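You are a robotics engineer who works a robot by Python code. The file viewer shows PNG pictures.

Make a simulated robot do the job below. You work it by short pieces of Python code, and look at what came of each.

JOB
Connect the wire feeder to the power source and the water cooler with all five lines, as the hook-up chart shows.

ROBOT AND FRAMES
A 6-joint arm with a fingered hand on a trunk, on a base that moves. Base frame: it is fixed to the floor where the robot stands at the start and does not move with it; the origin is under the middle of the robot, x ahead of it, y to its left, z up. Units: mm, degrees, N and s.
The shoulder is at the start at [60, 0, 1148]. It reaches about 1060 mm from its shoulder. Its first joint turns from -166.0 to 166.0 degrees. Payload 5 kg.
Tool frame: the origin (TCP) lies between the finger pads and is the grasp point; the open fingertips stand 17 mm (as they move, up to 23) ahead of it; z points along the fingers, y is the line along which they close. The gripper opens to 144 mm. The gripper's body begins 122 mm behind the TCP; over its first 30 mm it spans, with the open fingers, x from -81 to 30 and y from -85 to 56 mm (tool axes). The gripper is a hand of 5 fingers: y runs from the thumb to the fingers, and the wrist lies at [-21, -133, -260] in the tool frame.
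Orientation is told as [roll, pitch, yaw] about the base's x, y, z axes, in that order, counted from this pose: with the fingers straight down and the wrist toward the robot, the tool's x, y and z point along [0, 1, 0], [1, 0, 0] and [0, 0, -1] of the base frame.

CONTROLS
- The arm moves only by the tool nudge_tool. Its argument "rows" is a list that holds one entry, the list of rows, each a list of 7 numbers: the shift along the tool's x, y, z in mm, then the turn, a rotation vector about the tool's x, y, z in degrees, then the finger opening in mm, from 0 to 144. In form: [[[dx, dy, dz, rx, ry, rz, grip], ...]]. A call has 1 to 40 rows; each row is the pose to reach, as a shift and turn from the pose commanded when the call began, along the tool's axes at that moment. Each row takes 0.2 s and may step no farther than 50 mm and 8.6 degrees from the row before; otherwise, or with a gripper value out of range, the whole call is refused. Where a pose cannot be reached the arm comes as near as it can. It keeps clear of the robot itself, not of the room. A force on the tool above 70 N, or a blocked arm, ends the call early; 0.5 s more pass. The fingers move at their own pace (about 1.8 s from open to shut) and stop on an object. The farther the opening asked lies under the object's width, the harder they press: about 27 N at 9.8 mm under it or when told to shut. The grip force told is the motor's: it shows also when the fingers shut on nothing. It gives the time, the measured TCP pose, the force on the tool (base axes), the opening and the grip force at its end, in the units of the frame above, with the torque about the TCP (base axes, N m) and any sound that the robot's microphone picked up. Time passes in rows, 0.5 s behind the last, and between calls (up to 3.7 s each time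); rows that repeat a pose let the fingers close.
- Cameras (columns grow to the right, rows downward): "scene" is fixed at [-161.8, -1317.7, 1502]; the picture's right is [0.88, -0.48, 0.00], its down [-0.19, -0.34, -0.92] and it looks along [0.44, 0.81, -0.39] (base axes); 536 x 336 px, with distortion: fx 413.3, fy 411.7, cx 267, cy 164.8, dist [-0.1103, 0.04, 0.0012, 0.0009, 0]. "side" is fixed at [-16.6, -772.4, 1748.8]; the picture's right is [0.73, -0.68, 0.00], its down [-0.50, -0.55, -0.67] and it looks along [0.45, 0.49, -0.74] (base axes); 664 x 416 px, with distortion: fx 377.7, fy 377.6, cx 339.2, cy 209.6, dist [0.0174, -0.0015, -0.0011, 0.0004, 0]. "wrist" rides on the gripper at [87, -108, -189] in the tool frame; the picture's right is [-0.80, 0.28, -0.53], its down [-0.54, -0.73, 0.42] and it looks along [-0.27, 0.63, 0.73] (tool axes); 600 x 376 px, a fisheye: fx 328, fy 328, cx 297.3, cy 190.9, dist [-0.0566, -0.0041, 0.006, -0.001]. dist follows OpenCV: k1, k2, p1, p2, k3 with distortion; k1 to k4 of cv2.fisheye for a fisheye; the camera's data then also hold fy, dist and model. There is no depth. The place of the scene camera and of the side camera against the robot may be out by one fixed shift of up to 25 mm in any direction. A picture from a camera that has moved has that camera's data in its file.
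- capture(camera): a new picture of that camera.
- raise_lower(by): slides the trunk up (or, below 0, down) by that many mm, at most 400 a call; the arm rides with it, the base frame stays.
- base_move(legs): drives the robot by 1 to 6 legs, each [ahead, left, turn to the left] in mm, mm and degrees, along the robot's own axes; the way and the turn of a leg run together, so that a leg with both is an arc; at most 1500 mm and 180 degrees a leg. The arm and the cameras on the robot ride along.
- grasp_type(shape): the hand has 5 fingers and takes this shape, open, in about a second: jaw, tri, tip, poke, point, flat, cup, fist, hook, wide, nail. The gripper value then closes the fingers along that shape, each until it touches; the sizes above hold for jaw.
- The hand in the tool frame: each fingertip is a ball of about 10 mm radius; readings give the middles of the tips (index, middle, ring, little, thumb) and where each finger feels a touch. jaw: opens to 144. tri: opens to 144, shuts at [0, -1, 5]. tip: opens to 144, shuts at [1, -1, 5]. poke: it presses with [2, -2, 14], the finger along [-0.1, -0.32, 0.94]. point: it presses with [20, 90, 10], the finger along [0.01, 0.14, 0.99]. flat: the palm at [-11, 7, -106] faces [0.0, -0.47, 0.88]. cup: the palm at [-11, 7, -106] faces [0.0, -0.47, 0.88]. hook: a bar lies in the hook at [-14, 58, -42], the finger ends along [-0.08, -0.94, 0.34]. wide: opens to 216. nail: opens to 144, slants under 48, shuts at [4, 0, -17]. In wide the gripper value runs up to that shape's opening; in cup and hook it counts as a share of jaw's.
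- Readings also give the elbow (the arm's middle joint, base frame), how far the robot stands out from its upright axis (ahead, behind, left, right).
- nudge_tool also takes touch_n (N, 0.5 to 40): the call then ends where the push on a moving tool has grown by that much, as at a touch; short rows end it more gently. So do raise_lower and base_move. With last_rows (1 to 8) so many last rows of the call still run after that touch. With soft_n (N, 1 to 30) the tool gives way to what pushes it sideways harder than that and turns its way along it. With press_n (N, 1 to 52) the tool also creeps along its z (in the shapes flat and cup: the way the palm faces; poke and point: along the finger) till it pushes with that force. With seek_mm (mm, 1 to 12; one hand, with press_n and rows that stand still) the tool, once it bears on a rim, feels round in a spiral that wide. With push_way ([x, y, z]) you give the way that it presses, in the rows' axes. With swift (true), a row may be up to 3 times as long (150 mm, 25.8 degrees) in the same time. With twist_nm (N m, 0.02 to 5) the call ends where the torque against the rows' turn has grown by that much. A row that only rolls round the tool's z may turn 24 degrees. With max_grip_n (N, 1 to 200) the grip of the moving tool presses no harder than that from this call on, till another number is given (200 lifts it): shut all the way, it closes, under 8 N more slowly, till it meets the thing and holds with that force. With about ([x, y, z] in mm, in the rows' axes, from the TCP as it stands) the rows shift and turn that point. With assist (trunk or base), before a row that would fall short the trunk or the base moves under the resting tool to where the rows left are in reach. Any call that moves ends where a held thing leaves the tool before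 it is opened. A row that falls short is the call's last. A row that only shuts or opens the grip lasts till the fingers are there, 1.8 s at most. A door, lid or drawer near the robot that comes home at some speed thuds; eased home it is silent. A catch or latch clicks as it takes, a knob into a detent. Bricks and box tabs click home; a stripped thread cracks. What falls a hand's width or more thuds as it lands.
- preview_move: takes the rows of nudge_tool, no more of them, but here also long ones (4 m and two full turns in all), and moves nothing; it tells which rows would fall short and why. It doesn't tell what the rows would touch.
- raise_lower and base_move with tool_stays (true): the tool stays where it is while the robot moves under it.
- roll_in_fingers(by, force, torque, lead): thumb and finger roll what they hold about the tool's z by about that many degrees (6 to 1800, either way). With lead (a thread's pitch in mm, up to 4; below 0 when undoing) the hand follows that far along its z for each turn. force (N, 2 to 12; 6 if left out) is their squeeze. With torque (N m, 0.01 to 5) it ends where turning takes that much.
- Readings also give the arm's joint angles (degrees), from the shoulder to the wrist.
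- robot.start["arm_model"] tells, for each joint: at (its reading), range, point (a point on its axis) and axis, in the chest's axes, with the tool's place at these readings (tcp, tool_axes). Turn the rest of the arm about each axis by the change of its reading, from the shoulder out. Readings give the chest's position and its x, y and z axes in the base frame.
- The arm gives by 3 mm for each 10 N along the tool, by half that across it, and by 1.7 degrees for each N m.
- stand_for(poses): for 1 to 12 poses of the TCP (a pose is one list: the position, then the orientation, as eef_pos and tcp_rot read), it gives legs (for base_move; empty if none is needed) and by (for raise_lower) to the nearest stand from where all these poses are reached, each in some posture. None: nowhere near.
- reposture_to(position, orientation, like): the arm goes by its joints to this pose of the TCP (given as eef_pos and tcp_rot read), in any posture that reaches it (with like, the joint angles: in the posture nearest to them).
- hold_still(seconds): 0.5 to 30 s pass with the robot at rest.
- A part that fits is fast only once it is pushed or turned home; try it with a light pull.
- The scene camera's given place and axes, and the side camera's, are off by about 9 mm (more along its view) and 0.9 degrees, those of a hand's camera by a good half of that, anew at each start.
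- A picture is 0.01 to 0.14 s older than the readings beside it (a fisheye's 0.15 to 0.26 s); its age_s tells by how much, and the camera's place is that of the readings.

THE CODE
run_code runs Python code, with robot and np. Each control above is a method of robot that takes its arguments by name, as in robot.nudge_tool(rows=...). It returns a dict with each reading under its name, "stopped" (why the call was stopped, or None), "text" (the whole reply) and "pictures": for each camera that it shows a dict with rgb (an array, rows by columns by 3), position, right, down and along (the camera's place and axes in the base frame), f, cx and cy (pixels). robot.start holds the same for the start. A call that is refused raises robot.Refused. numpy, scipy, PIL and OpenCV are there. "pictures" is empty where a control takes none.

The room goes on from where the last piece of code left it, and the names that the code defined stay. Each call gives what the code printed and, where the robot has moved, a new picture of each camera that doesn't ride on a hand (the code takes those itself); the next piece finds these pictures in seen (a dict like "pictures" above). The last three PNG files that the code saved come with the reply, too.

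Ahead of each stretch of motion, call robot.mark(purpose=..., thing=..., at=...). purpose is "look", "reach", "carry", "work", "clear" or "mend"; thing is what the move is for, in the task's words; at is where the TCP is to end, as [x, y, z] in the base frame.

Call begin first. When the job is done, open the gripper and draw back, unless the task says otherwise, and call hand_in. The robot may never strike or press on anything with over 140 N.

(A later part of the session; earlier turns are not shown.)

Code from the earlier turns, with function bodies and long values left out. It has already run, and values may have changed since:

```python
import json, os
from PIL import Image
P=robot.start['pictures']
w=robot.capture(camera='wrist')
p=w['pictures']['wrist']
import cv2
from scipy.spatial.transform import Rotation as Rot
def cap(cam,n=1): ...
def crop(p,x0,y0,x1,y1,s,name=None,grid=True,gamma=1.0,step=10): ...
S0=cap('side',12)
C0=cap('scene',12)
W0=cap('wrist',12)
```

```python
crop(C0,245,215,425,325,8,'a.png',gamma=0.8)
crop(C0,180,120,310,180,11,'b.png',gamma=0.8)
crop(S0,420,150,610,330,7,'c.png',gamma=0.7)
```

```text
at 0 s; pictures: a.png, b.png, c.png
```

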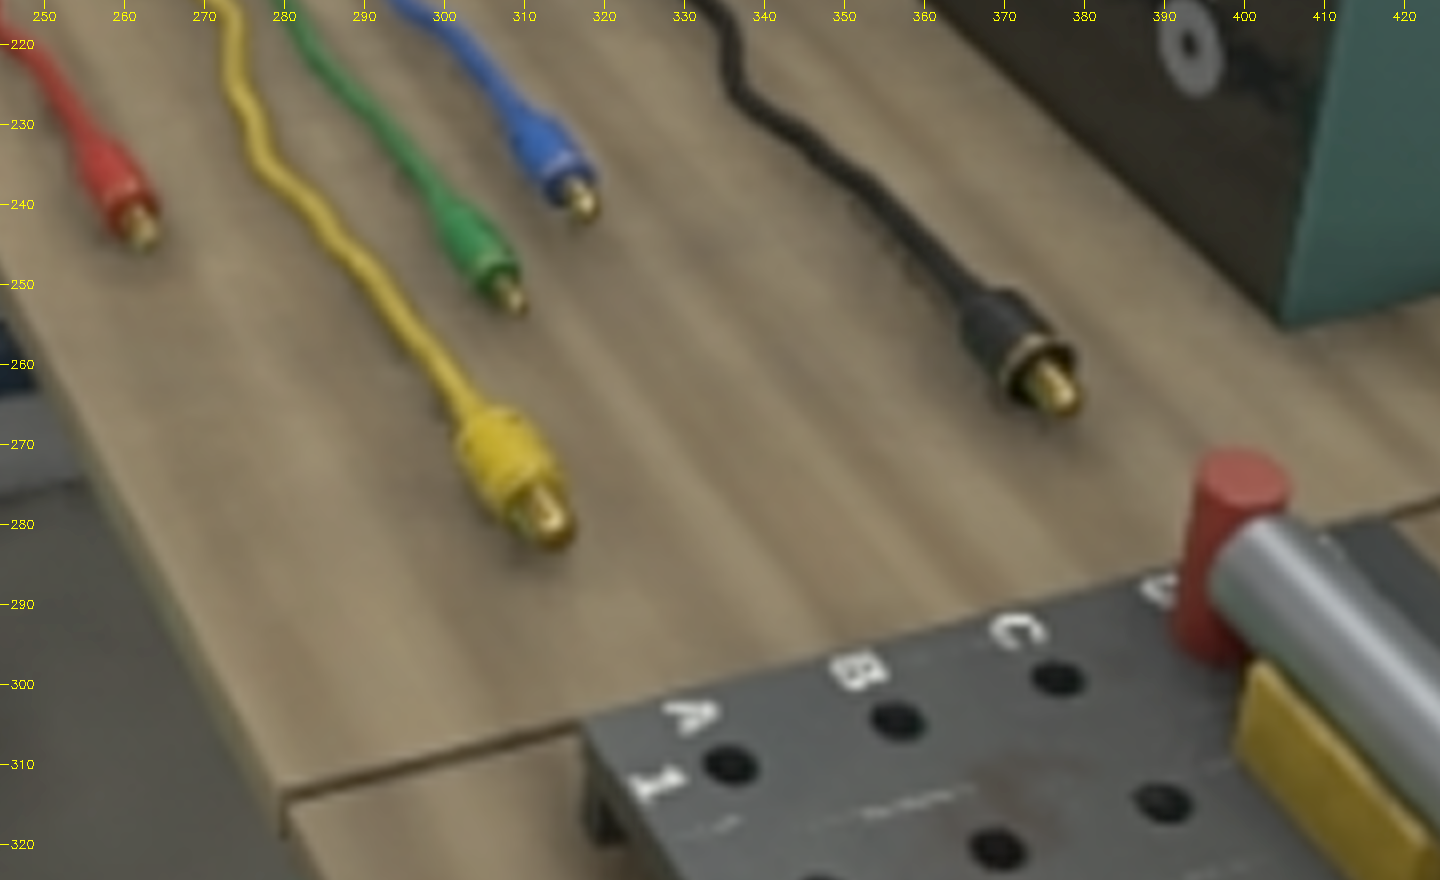

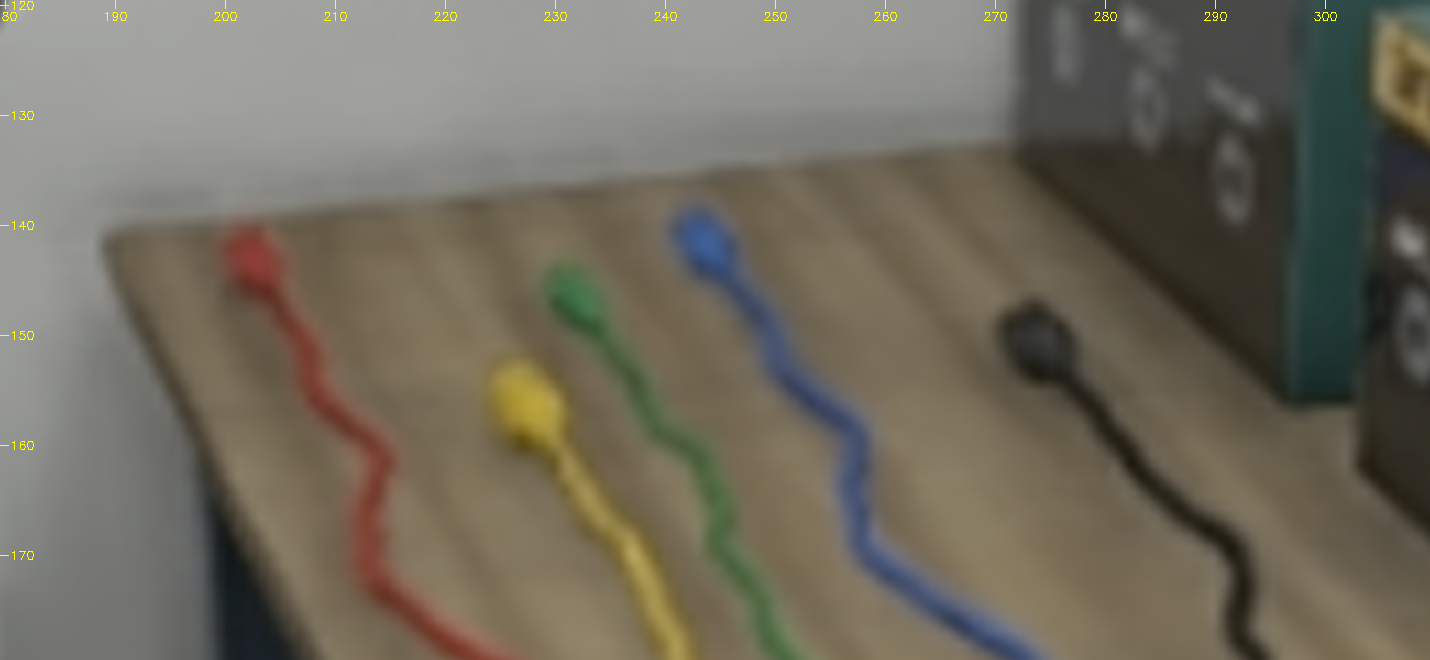

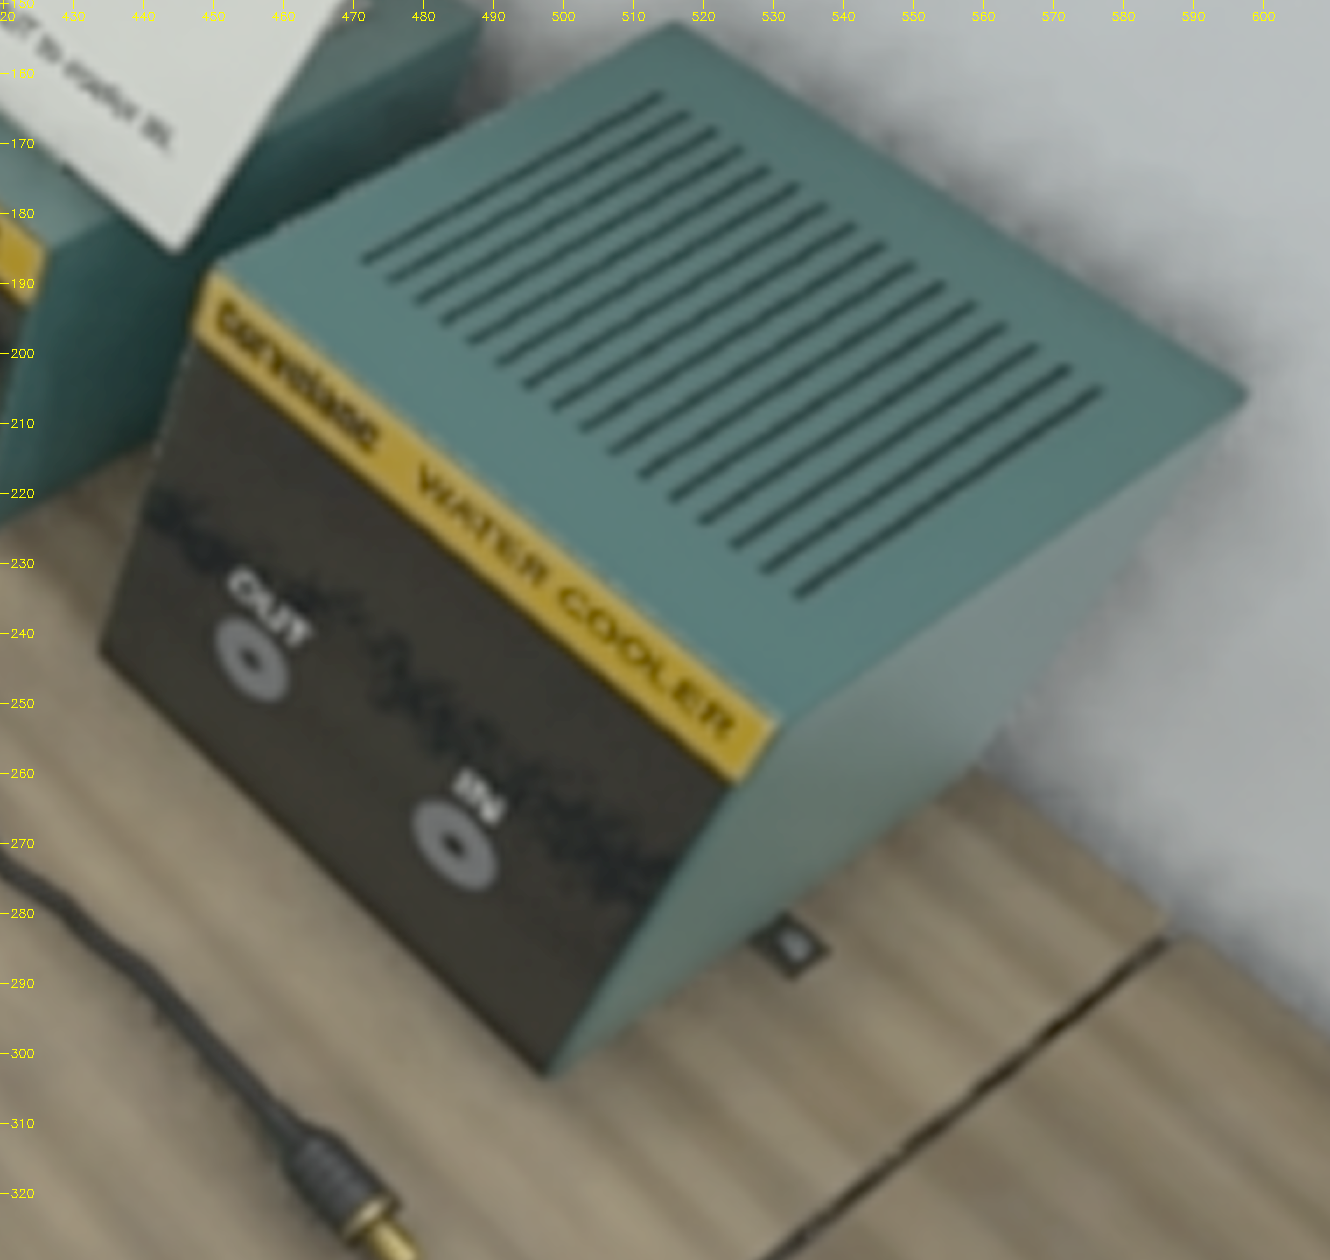

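```python
from scipy.optimize import least_squares
def camR(p):
    M=np.array([p['right'],p['down'],p['along']],float).T
    U,_,Vt=np.linalg.svd(M); return U@Vt
def proj_c(p,Xc):
    Xc=np.atleast_2d(Xc); d=p['dist']
    if p['model']=='fisheye':
        r=np.hypot(Xc[:,0],Xc[:,1]); th=np.arctan2(r,Xc[:,2])
        td=th*(1+d[0]*th**2+d[1]*th**4+d[2]*th**6+d[3]*th**8); s=td/np.maximum(r,1e-9)
        x=Xc[:,0]*s;y=Xc[:,1]*s
    else:
        a=Xc[:,0]/Xc[:,2];b=Xc[:,1]/Xc[:,2];r2=a*a+b*b
        k=1+d[0]*r2+d[1]*r2**2+d[4]*r2**3
        x=a*k+2*d[2]*a*b+d[3]*(r2+2*a*a); y=b*k+d[2]*(r2+2*b*b)+2*d[3]*a*b
    return np.c_[p['f']*x+p['cx'],p['fy']*y+p['cy']]
def campose(p,e=None):
    R=camR(p); t=np.array(p['position'],float)
    if e is not None:
        t=t+R@e[:3]; R=R@Rot.from_rotvec(np.radians(e[3:6])).as_matrix()
    return R,t
def proj(p,X,e=None):
    R,t=campose(p,e); return proj_c(p,(np.atleast_2d(X)-t)@R)
def ray(p,uv,e=None):
    K=np.array([[p['f'],0,p['cx']],[0,p['fy'],p['cy']],[0,0,1]])
    uv=np.array(uv,float).reshape(-1,1,2)
    if p['model']=='fisheye': n=cv2.fisheye.undistortPoints(uv,K,np.array(p['dist'],float))
    else: n=cv2.undistortPoints(uv,K,np.array(p['dist'],float))
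    n=n.reshape(-1,2); v=np.c_[n,np.ones(len(n))]; v/=np.linalg.norm(v,axis=1)[:,None]
    R,t=campose(p,e); return t,v@R.T
def onplane(p,uv,val,ax=2,e=None):
    t,v=ray(p,uv,e); return t+v*((val-t[ax])/v[:,ax])[:,None]
def tri(obs):
    A=np.zeros((3,3));b=np.zeros(3)
    for p,uv,e in obs:
        t,v=ray(p,uv,e); v=v[0]; M=np.eye(3)-np.outer(v,v); A+=M;b+=M@t
    return np.linalg.solve(A,b)
oS=dict(pG=(303.7,104.5),pW=(316,116),pC=(329,128),fW=(356.8,153.3),fC=(368.7,164.3),fG=(381.2,175.7),fO=(394.3,187.8),fI=(408.3,200.7),cO=(455.3,243.7),cI=(484.3,270.2),
 fBR=(416.5,225.7),fBL=(349,161.7),cBL=(433.8,242.5),cBR=(497.6,303.5),pBR=(339.2,151.7),tab=(202.4,143.1),
 rN=(351.8,324.3),gN=(404,325.9),bN=(406.5,302.3),yN=(422.8,373.9),kN=(477.4,329.3),
 rF=(222,147.5),gF=(259.5,147.3),bF=(270,135),yF=(260.3,168.5),kF=(311.3,147.7),
 cTL=(450,187),cTR=(530.6,252),fTR=(426,184.3),fTL=(349.7,121),chBL=(352.7,110.6),chBR=(444.8,185.3),chTR=(515,76.4),chTL=(395.8,15),cTB=(597.7,205.9),pTR=(338.8,91.3))
oC=dict(pG=(276.4,123.2),pW=(283.7,129.4),pC=(291.6,135.9),fW=(308.5,150.1),fC=(315.8,156.1),fG=(323.8,162.6),fO=(332.3,169.6),fI=(341.5,177.2),cO=(373.2,203.4),cI=(393.3,220.1),
 fBR=(347.3,202.5),fBL=(302.8,162.3),cBL=(359.2,213.3),cBR=(404.8,255.3),pBR=(296.6,156.5),tab=(188.7,140.8),
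 rN=(262.8,244),gN=(308.9,252.4),bN=(317.8,240.4),yN=(313.6,280.1),kN=(377.4,264.3),
 rF=(202.5,143.2),gF=(231.7,146.4),bF=(243.4,141.5),yF=(227.4,156.2),kF=(273.8,150.6),
 cTL=(367.3,146.8),cTR=(419.2,179.3),fTR=(352.5,153.5),fTL=(304.7,120.7),chBL=(309.8,116.3),chTR=(418.5,66.3),chTL=(347,48),cTB=(492.3,168.3))
oW=dict(fW=(209.3,9.5),fC=(224.8,21.3),fG=(241,34),fO=(257.8,47.5),fI=(275.3,62),cO=(326.5,107.5),rN=(256.5,200.3),gN=(300.8,192.3),bN=(296,168.5),yN=(330.8,233.5),
 fBR=(276.2,88.5),fBL=(190.8,19),cBL=(295.5,106),rF=(49.5,8),yF=(95.5,24.7),gF=(90.8,4),chBR=(325,50.5))
names=[k for k in oS if (k in oC or k in oW)]
X0={k:tri([(p,o[k],None) for p,o in((S0,oS),(C0,oC),(W0,oW)) if k in o]) for k in names}
def res(x):
    eS,eC,eW=x[:6],x[6:12],x[12:18]; sh=x[18:21]; X=x[21:].reshape(-1,3); r=[]
    for p,o,e,s in((S0,oS,eS,1),(C0,oC,eC,1),(W0,oW,eW,0)):
        idx=[i for i,k in enumerate(names) if k in o]
        r.append(((proj(p,X[idx]-s*sh,e)-np.array([o[names[i]] for i in idx]))/0.4).ravel())
    r+= [eS/np.array([5,5,8,.5,.5,.5]),eC/np.array([5,5,8,.5,.5,.5]),eW/np.array([3,3,4,.3,.3,.3]),sh/12]
    z=lambda ks:np.array([X[names.index(k),2] for k in ks])
    a=z(['fBR','fBL','cBL','cBR','pBR','tab']); r.append((a-a.mean())/1.5)
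    a=z(['fW','fC','fG','fO','fI']); r.append((a-a.mean())/.3)
    return np.concatenate(r)
sol=least_squares(res,np.r_[np.zeros(21),np.array([X0[k] for k in names]).ravel()],loss='soft_l1')
print(sol.x[:21].reshape(-1,3),sol.cost)
XX=dict(zip(names,sol.x[21:].reshape(-1,3)))
for k in names: print(k,XX[k],X0[k])
```

```text
[[ -1.1    1.3    0.38]
 [ -0.16   0.31   0.27]
 [  0.06  -0.59  -1.93]
 [ -0.31   0.21  -0.91]
 [  0.09  -0.48   0.5 ]
 [ -0.    -0.36  -0.11]
 [-12.76  -1.79  -0.74]] 9.264196371978361
pG [736.5  243.03 933.99] [743.5  247.27 943.27]
pW [723.55 156.02 931.86] [731.66 161.81 939.81]
pC [710.7   69.68 930.55] [719.86  76.76 937.22]
fW [685.3  -96.82 929.18] [687.61 -98.76 937.67]
fC [ 674.61 -161.72  929.18] [ 676.85 -163.39  937.64]
fG [ 664.44 -226.14  929.17] [ 666.99 -227.3   937.18]
fO [ 654.05 -290.3   929.17] [ 656.64 -291.11  936.98]
fI [ 643.46 -355.    929.18] [ 645.78 -355.6   937.14]
cO [ 613.98 -542.97  927.91] [ 616.05 -542.49  935.63]
cI [ 597.73 -642.45  928.51] [ 612.18 -632.54  926.6 ]
fBR [ 638.76 -403.14  858.56] [ 639.77 -403.55  867.82]
fBL [693.81 -51.53 858.74] [693.85 -55.08 869.63]
cBL [ 625.89 -477.92  858.44] [ 627.02 -477.77  867.5 ]
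cBR [ 588.47 -710.16  858.12] [ 602.97 -699.83  854.99]
pBR [705.42  12.46 858.64] [712.82  18.64 866.25]
tab [366.68 396.09 858.37] [366.65 376.67 883.3 ]
rN [ 272.22 -497.37  866.46] [ 275.93 -496.96  876.88]
gN [ 363.02 -586.08  864.26] [ 366.14 -584.98  873.91]
bN [ 415.81 -550.73  865.82] [ 418.54 -549.97  875.24]
yN [ 305.13 -690.62  869.86] [ 308.65 -688.63  879.23]
kN [ 485.1  -714.47  868.  ] [ 497.48 -705.39  867.75]
rF [401.46 311.13 867.95] [400.03 295.52 886.45]
gF [502.45 220.15 867.24] [502.09 210.74 881.9 ]
bF [575.33 255.6  866.49] [577.98 251.4  882.03]
yF [439.35 124.44 867.73] [440.06 116.77 881.59]
kF [637.2   87.16 870.8 ] [643.45  90.72 880.64]
cTL [ 630.88 -472.98 1079.94] [ 646.67 -462.85 1079.07]
cTR [ 591.63 -708.75 1081.58] [ 608.51 -699.54 1078.57]
fTR [ 640.65 -400.56 1031.09] [ 655.24 -390.36 1031.15]
fTL [ 687.31  -57.08 1036.21] [ 699.29  -48.1  1040.3 ]
chBL [ 731.2   -26.17 1039.86] [ 744.19  -15.96 1043.3 ]
chBR [ 667.41 -440.94 1038.6 ] [ 667.76 -441.29 1047.7 ]
chTR [ 810.65 -461.82 1303.95] [ 837.21 -447.93 1300.42]
chTL [ 874.93  -46.05 1303.05] [ 901.01  -26.05 1302.18]
cTB [ 831.87 -749.36 1080.12] [ 856.11 -738.11 1072.13]
at 0 s; pictures: none, as the robot has not moved
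```

```python
eS,eC,eW,sh=sol.x[:6].copy(),sol.x[6:12].copy(),sol.x[12:18].copy(),sol.x[18:21].copy()
# fold the common shift into each fixed camera's own error
eS[:3]+=camR(S0).T@sh; eC[:3]+=camR(C0).T@sh
pts=np.array([XX[k] for k in 'pG pW pC fW fC fG fO fI cO cI'.split()])
k=np.polyfit(pts[:,1],pts[:,0],1); TH=-np.degrees(np.arctan(k[0])); print(TH)
def bench(TH):
    c,s=np.cos(np.radians(TH)),np.sin(np.radians(TH)); return np.array([[c,-s,0],[s,c,0],[0,0,1]])
B=bench(TH)
for k in names: print(k,XX[k]@B)
def ortho(p,e,z,u0=250,u1=800,v0=-750,v1=550,s=1.2,name=None):
    vs=np.arange(v1,v0,-1/s); us=np.arange(u1,u0,-1/s)
    V,U=np.meshgrid(vs,us); X=np.c_[U.ravel(),V.ravel(),np.full(U.size,z)]@B.T
    uv=proj(p,X,e).astype(np.float32).reshape(U.shape+(2,))
    o=cv2.remap(p['rgb'],uv[...,0],uv[...,1],cv2.INTER_CUBIC); o=np.ascontiguousarray((255*(o/255.)**0.8).astype(np.uint8))
    st=100 if (v1-v0)>500 else 20
    for v in range(int(np.ceil(v0/st))*st,int(v1),st):
        x=int((v1-v)*s); cv2.line(o,(x,0),(x,10),(255,255,0),1); cv2.putText(o,str(v),(x-14,22),0,0.4,(255,255,0),1)
    for u in range(int(np.ceil(u0/st))*st,int(u1),st):
        y=int((u1-u)*s); cv2.line(o,(0,y),(10,y),(255,255,0),1); cv2.putText(o,str(u),(12,y+4),0,0.4,(255,255,0),1)
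    if name: Image.fromarray(o).save(name)
    return o
a=ortho(S0,eS,866); b=ortho(C0,eC,866); Image.fromarray(np.vstack([a,b])).save('a.png')
```

```text
-8.926587564029465
pG [689.87 354.37 933.99]
pW [690.58 266.4  931.86]
pC [691.28 179.11 930.55]
fW [692.02  10.69 929.18]
fC [691.54 -55.08 929.18]
fG [ 691.48 -120.31  929.17]
fO [ 691.17 -185.3   929.17]
fI [ 690.76 -250.85  929.18]
cO [ 690.8  -441.12  927.91]
cI [ 690.18 -541.92  928.51]
fBR [ 693.58 -299.14  858.56]
fBL [693.4   56.76 858.74]
cBL [ 692.47 -375.01  858.44]
cBR [ 691.54 -610.24  858.12]
pBR [694.94 121.76 858.64]
tab [300.78 448.19 858.37]
rN [ 346.1  -449.11  866.46]
gN [ 449.56 -522.65  864.26]
bN [ 496.23 -479.54  865.82]
yN [ 408.6  -634.9   869.86]
kN [ 590.09 -630.54  868.  ]
rF [348.32 369.66 867.95]
gF [462.2  295.45 867.24]
bF [528.7  341.78 866.49]
yF [414.72 191.11 867.73]
kF [615.96 184.98 870.8 ]
cTL [ 696.63 -369.36 1079.94]
cTR [ 694.44 -608.37 1081.58]
fTR [ 695.05 -296.3  1031.09]
fTL [ 687.85   50.26 1036.21]
chBL [ 726.41   87.61 1039.86]
chBR [ 727.75 -332.03 1038.6 ]
chTR [ 872.49 -330.44 1303.95]
chTL [ 871.48   90.27 1303.05]
cTB [ 938.07 -611.21 1080.12]
at 0 s; pictures: a.png
```

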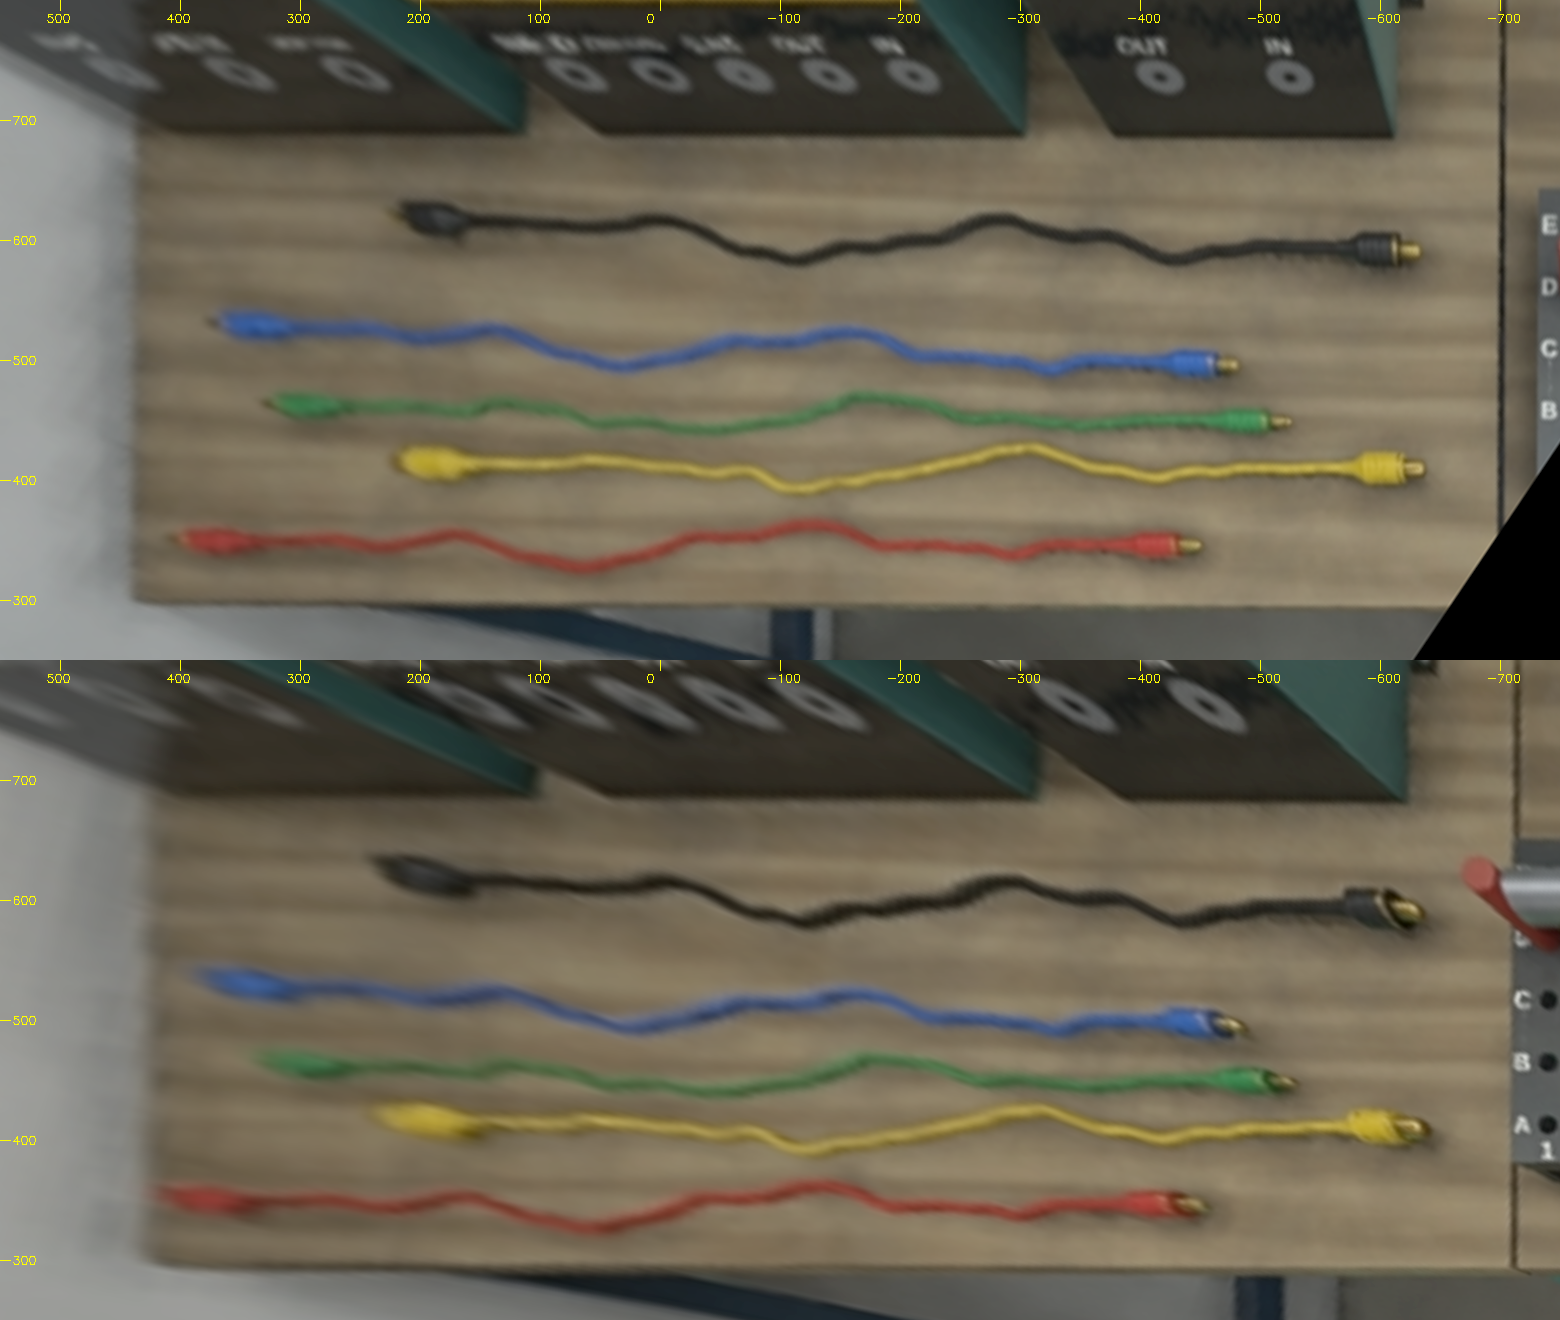

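```python
AM=robot.start['arm_model']
JI=[0,1,3,4,5,6]
AX=np.array(AM['axis'],float); PT=np.array(AM['point'],float); Q0=np.array(AM['at'],float); RNG=np.array(AM['range'],float)
R0=np.array([[0,1,0],[1,0,0],[0,0,-1]],float).T
def orth(M):
    U,_,Vt=np.linalg.svd(M); return U@Vt
TA=orth(np.array(AM['tool_axes'],float).T); TP=np.array(AM['tcp'],float)
def rot2R(r): return Rot.from_euler('xyz',r,degrees=True).as_matrix()@R0
def R2rot(R): return Rot.from_matrix(R@R0.T).as_euler('xyz',degrees=True)
CH=[np.array(robot.start['chest position'],float),orth(np.array(robot.start['chest axes'],float).T)]
def rod(a,t):
    K=np.array([[0,-a[2],a[1]],[a[2],0,-a[0]],[-a[1],a[0],0]]); return np.eye(3)+np.sin(t)*K+(1-np.cos(t))*K@K
def fk(q,full=False,ch=None):
    ch=ch or CH
    R=ch[1].copy(); t=ch[0].copy(); P=[];A=[]
    for i in JI:
        a=AX[i]/np.linalg.norm(AX[i]); P.append(R@PT[i]+t); A.append(R@a)
        Ri=rod(a,np.radians(q[i]-Q0[i])); t=t+R@(PT[i]-Ri@PT[i]); R=R@Ri
    p=R@TP+t; Rt=R@TA
    return (p,Rt,np.array(P),np.array(A)) if full else (p,Rt)
def ik(p,R,q,ch=None,it=60):
    q=np.array(q,float)
    for _ in range(it):
        pc,Rc,P,A=fk(q,True,ch); e=np.r_[p-pc,300*Rot.from_matrix(R@Rc.T).as_rotvec()]
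        if np.linalg.norm(e)<0.05: break
        J=np.vstack([np.cross(A,pc-P).T,300*A.T])
        dq=np.degrees(J.T@np.linalg.solve(J@J.T+25*np.eye(6),e)); dq*=min(1,15/np.abs(dq).max())
        q[JI]+=dq; q=np.clip(q,RNG[:,0],RNG[:,1])
    return q,np.linalg.norm(e)
def allik(p,R,ch=None,n=40):
    rs=np.random.RandomState(0); out=[]
    for _ in range(n):
        q=RNG[:,0]+rs.rand(7)*(RNG[:,1]-RNG[:,0]); q[0]=-np.degrees(np.arctan2(p[1],p[0]-60)); q[1]=30;q[3]=80
        q,e=ik(p,R,q,ch)
        if e<0.5 and not any(np.abs(q-o).max()<3 for o in out): out.append(q)
    return out
def Rplug(head,t,roll=0):
    # plug axis along 'head' (deg, bench frame); t: fingers lean toward the tip; roll about the plug axis (+ : wrist goes to the plug's right)
    d=np.array([np.cos(np.radians(head)),np.sin(np.radians(head)),0]); dn=np.array([0,0,-1.])
    c,s=np.cos(np.radians(t)),np.sin(np.radians(t))
    x=c*d-s*dn; z=s*d+c*dn; R=np.array([x,np.cross(z,x),z]).T
    return B@rod(d,np.radians(roll))@R
Wt=np.array([-21,-133,-260.]); Ct=np.array([87,-108,-189.])
tests={'kF':((616,185,872),90,0),'pW':((670,266,929),0,0),'kN':((595,-480,872),-90,15),'kN0':((591,-597,872),-90,15),'fW':((670,11,929),0,0),
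'bF':((529,342,870),90,0),'fI':((670,-251,929),0,0),'bN':((496,-445,870),-90,0),'cO':((670,-441,929),0,0),'gF':((462,295,870),90,0),'pG':((670,354,929),0,0),'gN':((450,-350,870),-90,0),
'yF':((414,191,872),90,0),'yN':((409,-520,872),-90,0),'rF':((348,370,870),90,0),'rN':((346,-412,870),-90,0),'cI':((670,-542,929),0,0)}
for k,(p,h,r) in tests.items():
    p=B@np.array(p,float); R=Rplug(h,25,r)
    print(k,'wrist',(p+R@Wt)@B,'cam',(p+R@Ct)@B)
    for q in allik(p,R,n=14): print('     ',q.round())
```

```text
kF wrist [ 483.     56.09 1098.77] cam [ 508.    183.97 1080.06]
      [   3.   28.    0.  124.  123.   24. -117.]
      [  3.  28.   0. 124. -45. -24.  75.]
pW wrist [ 541.09  399.   1155.77] cam [ 668.97  374.   1137.06]
      [-30.  44.   0.  84. -70.  82. 138.]
      [-30.  44.   0.  84. 157. -82.   5.]
kN wrist [ 664.78 -351.09 1125.46] cam [ 645.47 -478.97 1100.92]
      [ 40.  60.   0.  58. -57.  89. 146.]
kN0 wrist [ 660.78 -468.09 1125.46] cam [ 641.47 -595.97 1100.92]
      [ 47.  85.   0.  12. -66. 109. 120.]
fW wrist [ 541.09  144.   1155.77] cam [ 668.97  119.   1137.06]
      [ -7.  28.   0. 111. -78.  57. 145.]
      [ -7.  28.   0. 111. 133. -57.  -4.]
bF wrist [ 396.    213.09 1096.77] cam [ 421.    340.97 1078.06]
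      [-22.  25.   0. 130.   9. -22.  41.]
fI wrist [ 541.09 -118.   1155.77] cam [ 668.97 -143.   1137.06]
      [ 24.  28.   0. 111. -87.  35. 141.]
      [ 24.  28.   0. 111. 111. -35. -21.]
bN wrist [ 629.   -316.09 1096.77] cam [ 604.   -443.97 1078.06]
      [ 39.  55.   0.  74. -66.  96. 146.]
cO wrist [ 541.09 -308.   1155.77] cam [ 668.97 -333.   1137.06]
      [ 42.  38.   0.  95. -75.  23. 120.]
      [ 42.  38.   0.  95. 117. -23. -48.]
gF wrist [ 329.    166.09 1096.77] cam [ 354.    293.97 1078.06]
      [-21.  18.   0. 144.   9. -29.  45.]
pG wrist [ 541.09  487.   1155.77] cam [ 668.97  462.   1137.06]
      [-36.  53.   0.  68. -71.  93. 132.]
gN wrist [ 583.   -221.09 1096.77] cam [ 558.   -348.97 1078.06]
      [ 33.  43.   0.  95. -61.  89. 158.]
yF wrist [ 281.     62.09 1098.77] cam [ 306.    189.97 1080.06]
yN wrist [ 542.   -391.09 1098.77] cam [ 517.   -518.97 1080.06]
      [ 49.  50.   0.  82. -68.  86. 146.]
      [ 49.  50.   0.  82. 163. -86.  16.]
rF wrist [ 215.    241.09 1096.77] cam [ 240.    368.97 1078.06]
rN wrist [ 479.   -283.09 1096.77] cam [ 454.   -410.97 1078.06]
      [ 44.  37.   0. 108. -65.  77. 161.]
      [ 44.  37.   0. 108. 159. -77.  25.]
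cI wrist [ 541.09 -409.   1155.77] cam [ 668.97 -434.   1137.06]
      [ 50.  46.   0.  80. -54.  21.  94.]
      [ 50.  46.   0.  80. 137. -21. -75.]
at 0 s; pictures: none, as the robot has not moved
```

```python
AXn=np.array([a/np.linalg.norm(a) if np.linalg.norm(a)>0 else a for a in AX])
def ang_about(a,u,v):
    u=u-a*(a@u); v=v-a*(a@v); return np.degrees(np.arctan2(a@np.cross(u,v),u@v))
wrap=lambda a:(a+180)%360-180
WC=PT[5]; WT=TA.T@(WC-TP)
def aik(p,R,ch):
    p=ch[1].T@(p-ch[0]); R=ch[1].T@R; w=p+R@WT; S=PT[1]
    d1=ang_about(AXn[0],WC-S,w-S); R1=rod(AXn[0],np.radians(d1)); w1=R1.T@(w-S)
    a=PT[3]-S; b=WC-PT[3]; n=AXn[3]; a=a-n*(n@a); b=b-n*(n@b); la,lb=np.linalg.norm(a),np.linalg.norm(b)
    c=(w1@w1-la*la-lb*lb)/(2*la*lb)
    if abs(c)>1: return []
    d4=np.degrees(np.arccos(c))-ang_about(n,a,b); R4=rod(n,np.radians(d4))
    d2=ang_about(AXn[1],a+R4@b,w1); R2=rod(AXn[1],np.radians(d2))
    Rw=(R1@R2@R4).T@R@TA.T; a5,a6,a7=AXn[4],AXn[5],AXn[6]; tq=Rw@a7
    k=a5@a6; al=(k*(a6@a7)-a5@tq)/(k*k-1); be=(k*(a5@tq)-a6@a7)/(k*k-1); cr=np.cross(a5,a6)
    g2=(1-al*al-be*be-2*al*be*k)/(cr@cr)
    if g2<0: return []
    out=[]
    for g in(1,-1):
        z=al*a5+be*a6+g*np.sqrt(g2)*cr
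        d6=ang_about(a6,a7,z); d5=ang_about(a5,z,tq)
        Rr=(rod(a5,np.radians(d5))@rod(a6,np.radians(d6))).T@Rw; d7=ang_about(a7,a6,Rr@a6)
        out.append(wrap(Q0+np.array([d1,d2,0,d4,d5,d6,d7])))
    return sorted(out,key=lambda q:-q[5])
print(aik(B@np.array([670,266,929.]),Rplug(0,25),CH))
def stance(du,dv,dz,dh=0):
    return [CH[0]+B@np.array([du,dv,dz]),rod(np.array([0,0,1.]),np.radians(dh))@CH[1]]
tests.pop('kN0')
tests['fO']=((670,-185,929),0,0)
def marg(q): return min(np.minimum(q-RNG[:,0],RNG[:,1]-q)[JI])
resu=[]
for du in(0,-50,-100,-150):
  for dv in(-150,-100,-50,0,50):
    for dz in(0,-100,-200,-300,-400):
        ch=stance(du,dv,dz); m=99; w=None
        for k,(p,h,r) in tests.items():
            mm=-99
            for rr in ([r] if h else ([0,25] if p[1]>200 else [0])):
                for q in aik(B@np.array(p,float),Rplug(h,25,rr),ch): mm=max(mm,min(marg(q),q[3]-25))
            if mm<m: m=mm;w=k
        resu.append((round(m),du,dv,dz,w))
for r in sorted(resu,reverse=True)[:20]: print(r)
```

```text
[array([-30.06,  43.57,   0.  ,  84.39, -70.18,  82.08, 138.05]), array([-30.06,  43.57,   0.  ,  84.39, 156.87, -82.08,   5.11])]
(10, -100, -100, 0, 'kN')
(9, 0, -50, -300, 'yF')
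(8, 0, -100, -300, 'pG')
(8, -50, -100, -200, 'yF')
(6, 0, -150, -200, 'yF')
(6, -50, -150, -100, 'pG')
(5, 0, 0, -300, 'kN')
(5, -50, -50, -200, 'yF')
(3, -50, -100, 0, 'yF')
(3, -50, -100, -100, 'yF')
(3, -50, -150, 0, 'rN')
(2, 0, -100, -200, 'yF')
(2, -100, -100, -100, 'pG')
(1, 0, -150, -100, 'yF')
(0, 0, -150, 0, 'rN')
(0, -50, -50, 0, 'yF')
(0, -50, -50, -100, 'yF')
(-2, 0, -50, -200, 'yF')
(-3, -50, 0, 0, 'yF')
(-3, -50, 0, -100, 'yF')
at 0 s; pictures: none, as the robot has not moved
```

```python
for st in[(0,0,-300),(0,-50,-300),(-100,-100,0),(-40,-60,-220)]:
    ch=stance(*st); print(st)
    for k,(p,h,r) in tests.items():
        for rr in ([r] if h else [0,20]):
            s=aik(B@np.array(p,float),Rplug(h,25,rr),ch)
            print('  ',k,rr,[q[JI].round().astype(int).tolist() for q in s])
```

```text
(0, 0, -300)
   kF 0 [[3, -2, 112, 21, 38, -15], [3, -2, 112, -140, -38, -176]]
   pW 0 [[-30, 29, 63, -82, 116, 98], [-30, 29, 63, 176, -116, -4]]
   pW 20 [[-23, 20, 72, -57, 97, 108], [-23, 20, 72, -177, -97, -13]]
   kN 15 [[40, 52, 30, -81, 134, 104], [40, 52, 30, -161, -134, 24]]
   fW 0 [[-7, 8, 92, -70, 87, 100], [-7, 8, 92, 161, -87, -29]]
   fW 20 [[3, 5, 91, -45, 78, 92], [3, 5, 91, 180, -78, -44]]
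   bF 0 [[-22, -7, 118, -11, 30, 34], [-22, -7, 118, -175, -30, -131]]
   fI 0 [[24, 8, 93, -55, 62, 84], [24, 8, 93, 158, -62, -63]]
   fI 20 [[33, 12, 83, -29, 69, 63], [33, 12, 83, -171, -69, -79]]
   bN 0 [[39, 37, 60, -87, 134, 106], [39, 37, 60, -168, -134, 25]]
   cO 0 [[42, 21, 75, -40, 54, 63], [42, 21, 75, 168, -54, -89]]
   cO 20 [[49, 32, 55, -23, 77, 41], [49, 32, 55, -160, -77, -96]]
   gF 0 [[-21, -21, 130, -9, 32, 31], [-21, -21, 130, -173, -32, -132]]
   pG 0 [[-36, 44, 40, -92, 133, 86], [-36, 44, 40, -175, -133, 4]]
   pG 20 [[-30, 30, 57, -62, 107, 107], [-30, 30, 57, -173, -107, -5]]
   gN 0 [[33, 21, 83, -81, 129, 119], [33, 21, 83, -168, -129, 32]]
   yF 0 [[-4, -37, 140, 8, 42, 0], [-4, -37, 140, -150, -42, -159]]
   yN 0 [[49, 31, 69, -81, 120, 109], [49, 31, 69, -180, -120, 11]]
   rF 0 [[-47, -27, 134, -42, 42, 73], [-47, -27, 134, 160, -42, -85]]
   rN 0 [[44, 12, 96, -76, 115, 121], [44, 12, 96, 180, -115, 17]]
   cI 0 [[50, 33, 57, -33, 57, 49], [50, 33, 57, 177, -57, -100]]
   cI 20 []
   fO 0 [[16, 6, 95, -60, 67, 89], [16, 6, 95, 157, -67, -54]]
   fO 20 [[26, 9, 87, -33, 70, 70], [26, 9, 87, -175, -70, -71]]
(0, -50, -300)
   kF 0 [[-4, -1, 111, 15, 34, -4], [-4, -1, 111, -148, -34, -166]]
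   pW 0 [[-33, 37, 52, -86, 124, 93], [-33, 37, 52, -180, -124, 0]]
   pW 20 [[-27, 25, 65, -59, 103, 108], [-27, 25, 65, -175, -103, -8]]
   kN 15 [[36, 43, 45, -75, 128, 115], [36, 43, 45, -164, -128, 27]]
   fW 0 [[-12, 11, 89, -72, 92, 101], [-12, 11, 89, 163, -92, -24]]
   fW 20 [[-3, 7, 90, -47, 81, 97], [-3, 7, 90, 179, -81, -37]]
   bF 0 [[-28, -3, 113, -20, 31, 46], [-28, -3, 113, 176, -31, -118]]
   fI 0 [[18, 6, 95, -59, 66, 88], [18, 6, 95, 157, -66, -56]]
   fI 20 [[28, 9, 86, -32, 70, 68], [28, 9, 86, -174, -70, -73]]
   bN 0 [[35, 32, 67, -86, 134, 111], [35, 32, 67, -166, -134, 30]]
   cO 0 [[38, 17, 81, -44, 55, 69], [38, 17, 81, 165, -55, -82]]
   cO 20 [[45, 25, 65, -24, 73, 47], [45, 25, 65, -163, -73, -93]]
   gF 0 [[-28, -16, 126, -20, 32, 46], [-28, -16, 126, 176, -32, -117]]
   pG 0 []
   pG 20 [[-34, 39, 45, -66, 115, 104], [-34, 39, 45, -169, -115, 0]]
   gN 0 [[28, 18, 87, -80, 131, 122], [28, 18, 87, -164, -131, 38]]
   yF 0 [[-16, -34, 138, -4, 37, 20], [-16, -34, 138, -165, -37, -141]]
   yN 0 [[45, 26, 77, -80, 120, 114], [45, 26, 77, -178, -120, 15]]
   rF 0 [[-52, -19, 128, -48, 44, 81], [-52, -19, 128, 155, -44, -76]]
   rN 0 [[39, 7, 102, -76, 118, 123], [39, 7, 102, -177, -118, 23]]
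   cI 0 [[46, 27, 67, -36, 55, 56], [46, 27, 67, 172, -55, -95]]
   cI 20 [[52, 41, 41, -24, 84, 35], [52, 41, 41, -156, -84, -97]]
   fO 0 [[10, 5, 96, -63, 72, 93], [10, 5, 96, 157, -72, -47]]
   fO 20 [[20, 7, 90, -36, 71, 76], [20, 7, 90, -177, -71, -64]]
(-100, -100, 0)
   kF 0 [[-7, 40, 101, 110, 12, -89], [-7, 40, 101, -64, -12, 97]]
   pW 0 [[-31, 74, 28, -77, 107, 110], [-31, 74, 28, 171, -107, -2]]
   pW 20 [[-26, 56, 57, -52, 76, 129], [-26, 56, 57, 171, -76, -9]]
   kN 15 [[29, 73, 35, -61, 108, 141], [29, 73, 35, -172, -108, 30]]
   fW 0 [[-13, 45, 82, -72, 70, 132], [-13, 45, 82, 147, -70, -9]]
   fW 20 [[-5, 38, 89, -48, 50, 127], [-5, 38, 89, 158, -50, -26]]
   bF 0 [[-26, 39, 104, -151, 8, -172], [-26, 39, 104, 34, -8, 13]]
   fI 0 [[12, 38, 93, -76, 48, 131], [12, 38, 93, 129, -48, -24]]
   fI 20 [[20, 37, 91, -38, 37, 103], [20, 37, 91, 161, -37, -58]]
   bN 0 [[27, 63, 57, -67, 112, 141], [27, 63, 57, -174, -112, 35]]
   cO 0 [[29, 44, 84, -70, 36, 117], [29, 44, 84, 128, -36, -45]]
   cO 20 [[36, 46, 74, -23, 39, 74], [36, 46, 74, 177, -39, -86]]
   gF 0 [[-26, 30, 120, -169, 16, -157], [-26, 30, 120, 20, -16, 31]]
   pG 0 []
   pG 20 [[-31, 74, 25, -57, 95, 118], [-31, 74, 25, -179, -95, -4]]
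   gN 0 [[21, 52, 79, -59, 103, 156], [21, 52, 79, -175, -103, 40]]
   yF 0 [[-16, 21, 137, 166, 25, -144], [-16, 21, 137, -1, -25, 48]]
   yN 0 [[36, 54, 74, -65, 98, 147], [36, 54, 74, 174, -98, 26]]
   rF 0 [[-43, 27, 126, -137, 24, -178], [-43, 27, 126, 55, -24, 14]]
   rN 0 [[29, 41, 99, -59, 88, 162], [29, 41, 99, 173, -88, 33]]
   cI 0 [[38, 50, 73, -60, 32, 102], [38, 50, 73, 137, -32, -62]]
   cI 20 [[44, 56, 57, -18, 46, 59], [44, 56, 57, -174, -46, -97]]
   fO 0 [[5, 39, 93, -75, 53, 133], [5, 39, 93, 133, -53, -20]]
   fO 20 [[14, 36, 93, -42, 39, 112], [14, 36, 93, 158, -39, -48]]
(-40, -60, -220)
   kF 0 [[-4, 10, 110, 27, 24, -12], [-4, 10, 110, -141, -24, -180]]
   pW 0 [[-32, 45, 50, -81, 116, 101], [-32, 45, 50, 176, -116, -2]]
   pW 20 [[-26, 33, 65, -55, 93, 114], [-26, 33, 65, -180, -93, -10]]
   kN 15 [[34, 51, 43, -71, 122, 123], [34, 51, 43, -166, -122, 27]]
   fW 0 [[-12, 20, 89, -70, 84, 110], [-12, 20, 89, 158, -84, -21]]
   fW 20 [[-3, 15, 91, -46, 71, 105], [-3, 15, 91, 174, -71, -36]]
   bF 0 [[-26, 8, 113, -19, 19, 51], [-26, 8, 113, 171, -19, -120]]
   fI 0 [[16, 15, 95, -62, 59, 99], [16, 15, 95, 150, -59, -49]]
   fI 20 [[25, 16, 89, -32, 60, 77], [25, 16, 89, -180, -60, -71]]
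   bN 0 [[32, 41, 65, -79, 127, 121], [32, 41, 65, -169, -127, 32]]
   cO 0 [[35, 24, 83, -49, 48, 81], [35, 24, 83, 156, -48, -74]]
   cO 20 [[42, 30, 69, -23, 63, 54], [42, 30, 69, -169, -63, -92]]
   gF 0 [[-26, -5, 127, -20, 17, 53], [-26, -5, 127, 169, -17, -119]]
   pG 0 []
   pG 20 [[-32, 46, 44, -61, 106, 110], [-32, 46, 44, -174, -106, -3]]
   gN 0 [[26, 27, 86, -72, 122, 134], [26, 27, 86, -168, -122, 38]]
   yF 0 [[-14, -21, 141, 10, 19, 14], [-14, -21, 141, -160, -19, -156]]
   yN 0 [[42, 33, 77, -75, 114, 124], [42, 33, 77, 180, -114, 19]]
   rF 0 [[-47, -9, 131, -55, 29, 96], [-47, -9, 131, 139, -29, -70]]
   rN 0 [[36, 16, 102, -70, 109, 136], [36, 16, 102, -180, -109, 26]]
   cI 0 [[43, 33, 70, -40, 47, 67], [43, 33, 70, 164, -47, -88]]
   cI 20 [[49, 44, 47, -22, 72, 42], [49, 44, 47, -161, -72, -98]]
   fO 0 [[9, 14, 96, -65, 65, 104], [9, 14, 96, 151, -65, -41]]
   fO 20 [[18, 14, 92, -36, 61, 85], [18, 14, 92, 177, -61, -62]]
at 0 s; pictures: none, as the robot has not moved
```

```python
ST={}
def upd(r,show=True):
    global CH
    if 'eef_pos' in r:
        ST.update(p=np.array(r['eef_pos'],float),R=rot2R(r['tcp_rot']),q=np.array(r['joint angles'],float),r=r)
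        CH=[np.array(r['chest position'],float),orth(np.array(r['chest axes'],float).T)]
    if show:
        print('t',r.get('time_s'),'uvz',ST['p']@B,'q',ST['q'][JI].round(),'F(uvz)',np.array(r['ft_force'])@B,'M',np.array(r['moment'])@B,'w',r['grip_width'],'gf',r['grasp_force'],'chestz',CH[0][2],'STOP' if r['stopped'] else '',r['stopped'] or '')
        ex={k:v for k,v in r.items() if k not in robot.start and k!='pictures'}
        if ex: print('   ',ex)
    return r
upd(robot.start,False)
def torows(path):
    p0,Rr=ST['p'],ST['R']
    return [[*map(float,(Rr.T@(p-p0)).round(2)),*map(float,np.degrees(Rot.from_matrix(Rr.T@R).as_rotvec()).round(3)),float(g)] for p,R,g in path]
def resample(dense,vmax=42,wmax=7.0,ramp=3,endslow=True):
    # dense: list of (p,R,g); eased rows within the step limits
    c=[0]
    for a,b in zip(dense[:-1],dense[1:]):
        c.append(c[-1]+max(np.linalg.norm(b[0]-a[0])/vmax,np.degrees(Rot.from_matrix(a[1].T@b[1]).magnitude())/wmax,1e-6))
    c=np.array(c); L=c[-1]; n=1
    while True:
        w=np.array([min(1,(i+0.7)/ramp,((n-i-0.3)/ramp if endslow else 1)) for i in range(n)])
        if w.sum()>=L: break
        n+=1
    s=np.cumsum(w)/w.sum()*L; out=[]
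    for x in s:
        i=min(np.searchsorted(c,x-1e-9),len(c)-1); i=max(i,1); f=(x-c[i-1])/(c[i]-c[i-1]); a,b=dense[i-1],dense[i]
        out.append((a[0]+f*(b[0]-a[0]),a[1]@Rot.from_rotvec(f*Rot.from_matrix(a[1].T@b[1]).as_rotvec()).as_matrix(),a[2]+f*(b[2]-a[2])))
    return out
def check(path,verbose=False):
    q=ST['q'].copy(); worst=0; mm=999; mx=0
    for p,R,g in path:
        q2,e=ik(p,R,q); mx=max(mx,np.abs(q2-q).max()); q=q2; worst=max(worst,e); mm=min(mm,marg(q))
        if verbose: print(p@B,q[JI].round(),'wrist',(p+R@Wt)@B)
    print('rows',len(path),'ik err %.1f margin %.0f maxstep %.0f'%(worst,mm,mx),'end q',q[JI].round())
    return worst
def run(path,**kw): return upd(robot.nudge_tool(rows=[torows(path)],**kw))
def mark(purpose,thing,at): robot.mark(purpose=purpose,thing=thing,at=[float(round(x,1)) for x in at])
pT=B@np.array([605,170,872+120+300.]); RT=Rplug(90,25)
qT=aik(pT,RT,CH)[0]; print(qT)
dense=[(*fk(ST['q']+(qT-ST['q'])*s),144+(60-144)*min(1,s*1.5)) for s in np.linspace(0,1,100)]
path=resample(dense,vmax=46); check(path,True)
print(robot.preview_move(rows=[torows(path)])['text'])
```

```text
[  4.61  -6.01   0.    99.37   8.06  56.23 -11.64]
[  69.41 -455.5  1242.25] [ 112.   12.   81.  -10.  125. -153.] wrist [ -56.28 -498.67 1503.15]
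[  95.35 -453.89 1241.03] [ 108.   11.   82.   -9.  123. -149.] wrist [ -23.88 -501.43 1504.19]
[ 136.33 -448.84 1239.44] [ 103.   10.   83.   -8.  119. -141.] wrist [  26.68 -501.64 1505.75]
[ 181.3  -439.67 1238.13] [  96.    9.   84.   -7.  115. -133.] wrist [  81.01 -496.21 1507.35]
[ 225.35 -426.78 1237.26] [  90.    8.   85.   -6.  112. -125.] wrist [ 132.82 -485.32 1508.82]
[ 268.19 -410.29 1236.8 ] [  85.    7.   86.   -5.  108. -117.] wrist [ 181.63 -469.58 1510.15]
[ 309.51 -390.29 1236.73] [  79.    6.   87.   -4.  104. -110.] wrist [ 227.09 -449.51 1511.37]
[ 349.05 -366.95 1237.04] [  73.    5.   88.   -3.  100. -102.] wrist [ 268.96 -425.73 1512.47]
[ 386.53 -340.45 1237.75] [ 68.   4.  89.  -3.  97. -95.] wrist [ 307.08 -398.77 1513.47]
[ 421.71 -310.98 1238.88] [ 62.   3.  90.  -2.  93. -88.] wrist [ 341.35 -369.14 1514.36]
[ 454.39 -278.77 1240.44] [ 57.   3.  91.  -1.  90. -81.] wrist [ 371.74 -337.34 1515.15]
[ 484.35 -244.05 1242.46] [ 52.   2.  91.   0.  87. -74.] wrist [ 398.24 -303.81 1515.86]
[ 511.38 -207.03 1244.99] [ 47.   1.  92.   1.  83. -67.] wrist [ 420.89 -268.95 1516.48]
[ 535.36 -168.   1248.04] [ 42.   0.  93.   2.  80. -60.] wrist [ 439.77 -233.16 1517.01]
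[ 556.13 -127.22 1251.64] [ 37.  -1.  94.   3.  77. -54.] wrist [ 455.   -196.79 1517.47]
[ 573.54  -84.94 1255.84] [ 32.  -2.  95.   4.  74. -47.] wrist [ 466.65 -160.15 1517.85]
[ 587.52  -41.48 1260.64] [ 27.  -2.  96.   4.  70. -41.] wrist [ 474.89 -123.53 1518.15]
[ 597.96    2.9  1266.08] [ 22.  -3.  96.   5.  67. -35.] wrist [ 479.83  -87.19 1518.39]
[ 604.79   47.88 1272.18] [ 17.  -4.  97.   6.  64. -28.] wrist [ 481.63  -51.38 1518.56]
[ 608.     93.18 1278.93] [ 12.  -5.  98.   7.  61. -22.] wrist [ 480.45  -16.3  1518.67]
[ 607.74  133.96 1285.57] [  8.  -5.  99.   7.  59. -17.] wrist [ 476.96   14.48 1518.71]
[ 606.08  159.54 1290.03] [  6.  -6.  99.   8.  57. -13.] wrist [ 473.66   33.43 1518.71]
[ 605.05  170.04 1291.93] [  5.  -6.  99.   8.  56. -12.] wrist [ 472.05   41.12 1518.7 ]
rows 23 ik err 0.0 margin 19 maxstep 8 end q [  5.  -6.  99.   8.  56. -12.]
every row is in reach
fingertips at the last pose, as now bent (base frame): [[705.0, 73.0, 1291.0], [703.0, 50.0, 1280.0], [700.0, 27.0, 1275.0], [692.0, -3.0, 1290.0], [542.0, 89.0, 1289.0]]
at 0 s; pictures: scene, side
```

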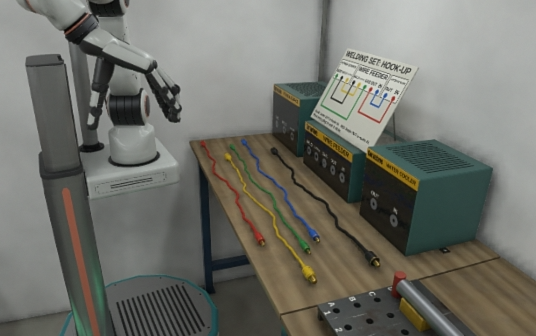

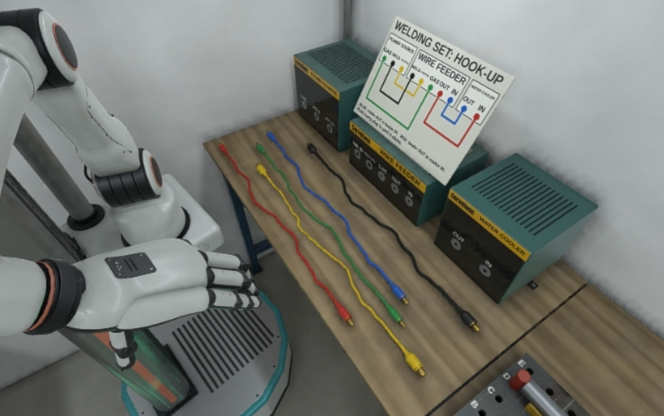

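```python
mark('reach','black line, left plug',B@np.array([616,185,872.]))
r=upd(robot.grasp_type(shape='tip')); print(r['fingertips'])
r=run(path); print(r['text'])
def snap(n=4,cams=('wrist','side','scene')):
    d={c:cap(c,n) for c in cams}; d['p']=ST['p'].copy(); d['R']=ST['R'].copy(); d['tips']=np.array(ST['r']['fingertips']); d['q']=ST['q'].copy(); d['w']=ST['r']['grip_width']; SN.append(d); return d
SN=[]
d=snap(); crop(d['wrist'],0,0,600,376,2.5,'a.png',gamma=0.7,step=50)
```

```text
t 0.9 uvz [  59.4  -456.82 1242.  ] q [ 113.   12.   81.  -10.  126. -155.] F(uvz) [-0.63  0.81  0.2 ] M [-0.01 -0.   -0.01] w 139.9 gf 0.1 chestz 1147.7  
[[1.5, 77.0, 6.5], [-13.1, -5.2, -59.8], [-36.3, -10.4, -74.1], [-51.2, -12.9, -79.1], [0.2, -83.3, 2.6]]
t 6.6 uvz [ 605.48  169.2  1291.8 ] q [  5.  -6.  99.   8.  56. -12.] F(uvz) [-0.08  0.49 -0.9 ] M [-0.01 -0.    0.01] w 58.3 gf 0.1 chestz 1147.6  
    {"joints allow a turn about the tool's z of": [100.0, -110.0]}
time_s: 6.6
eef_pos: [624.4, 73.2, 1291.8]
tcp_rot: [24.8, 0.0, -9.1]
ft_force: [0.0, 0.5, -0.9]
moment: [-0.01, 0.0, 0.01]
grip_width: 58.3
grasp_force: 0.1
shape: tip
fingertips: [[0.1, 39.9, 6.2], [-13.1, -6.1, -66.9], [-34.1, -10.8, -79.1], [-50.8, -12.2, -87.8], [-0.7, -40.8, 3.4]]
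joint angles: [4.6, -5.9, 0.0, 99.1, 7.7, 56.5, -11.5]
elbow: [58.8, -3.3, 1501.5]
joints allow a turn about the tool's z of: [100.0, -110.0]
trunk travel left (down, up): [-557.0, 33.0]
robot x, y, heading: [0.7, 2.4, -0.0]
stands out: [696.0, 319.0, 319.0, 319.0]
chest position: [1.6, -0.0, 1147.6]
chest axes: [[1.0, 0.0, -0.0007], [0.0, 1.0, -0.0004], [0.0007, 0.0004, 1.0]]
at 7 s; pictures: scene, side, a.png
```

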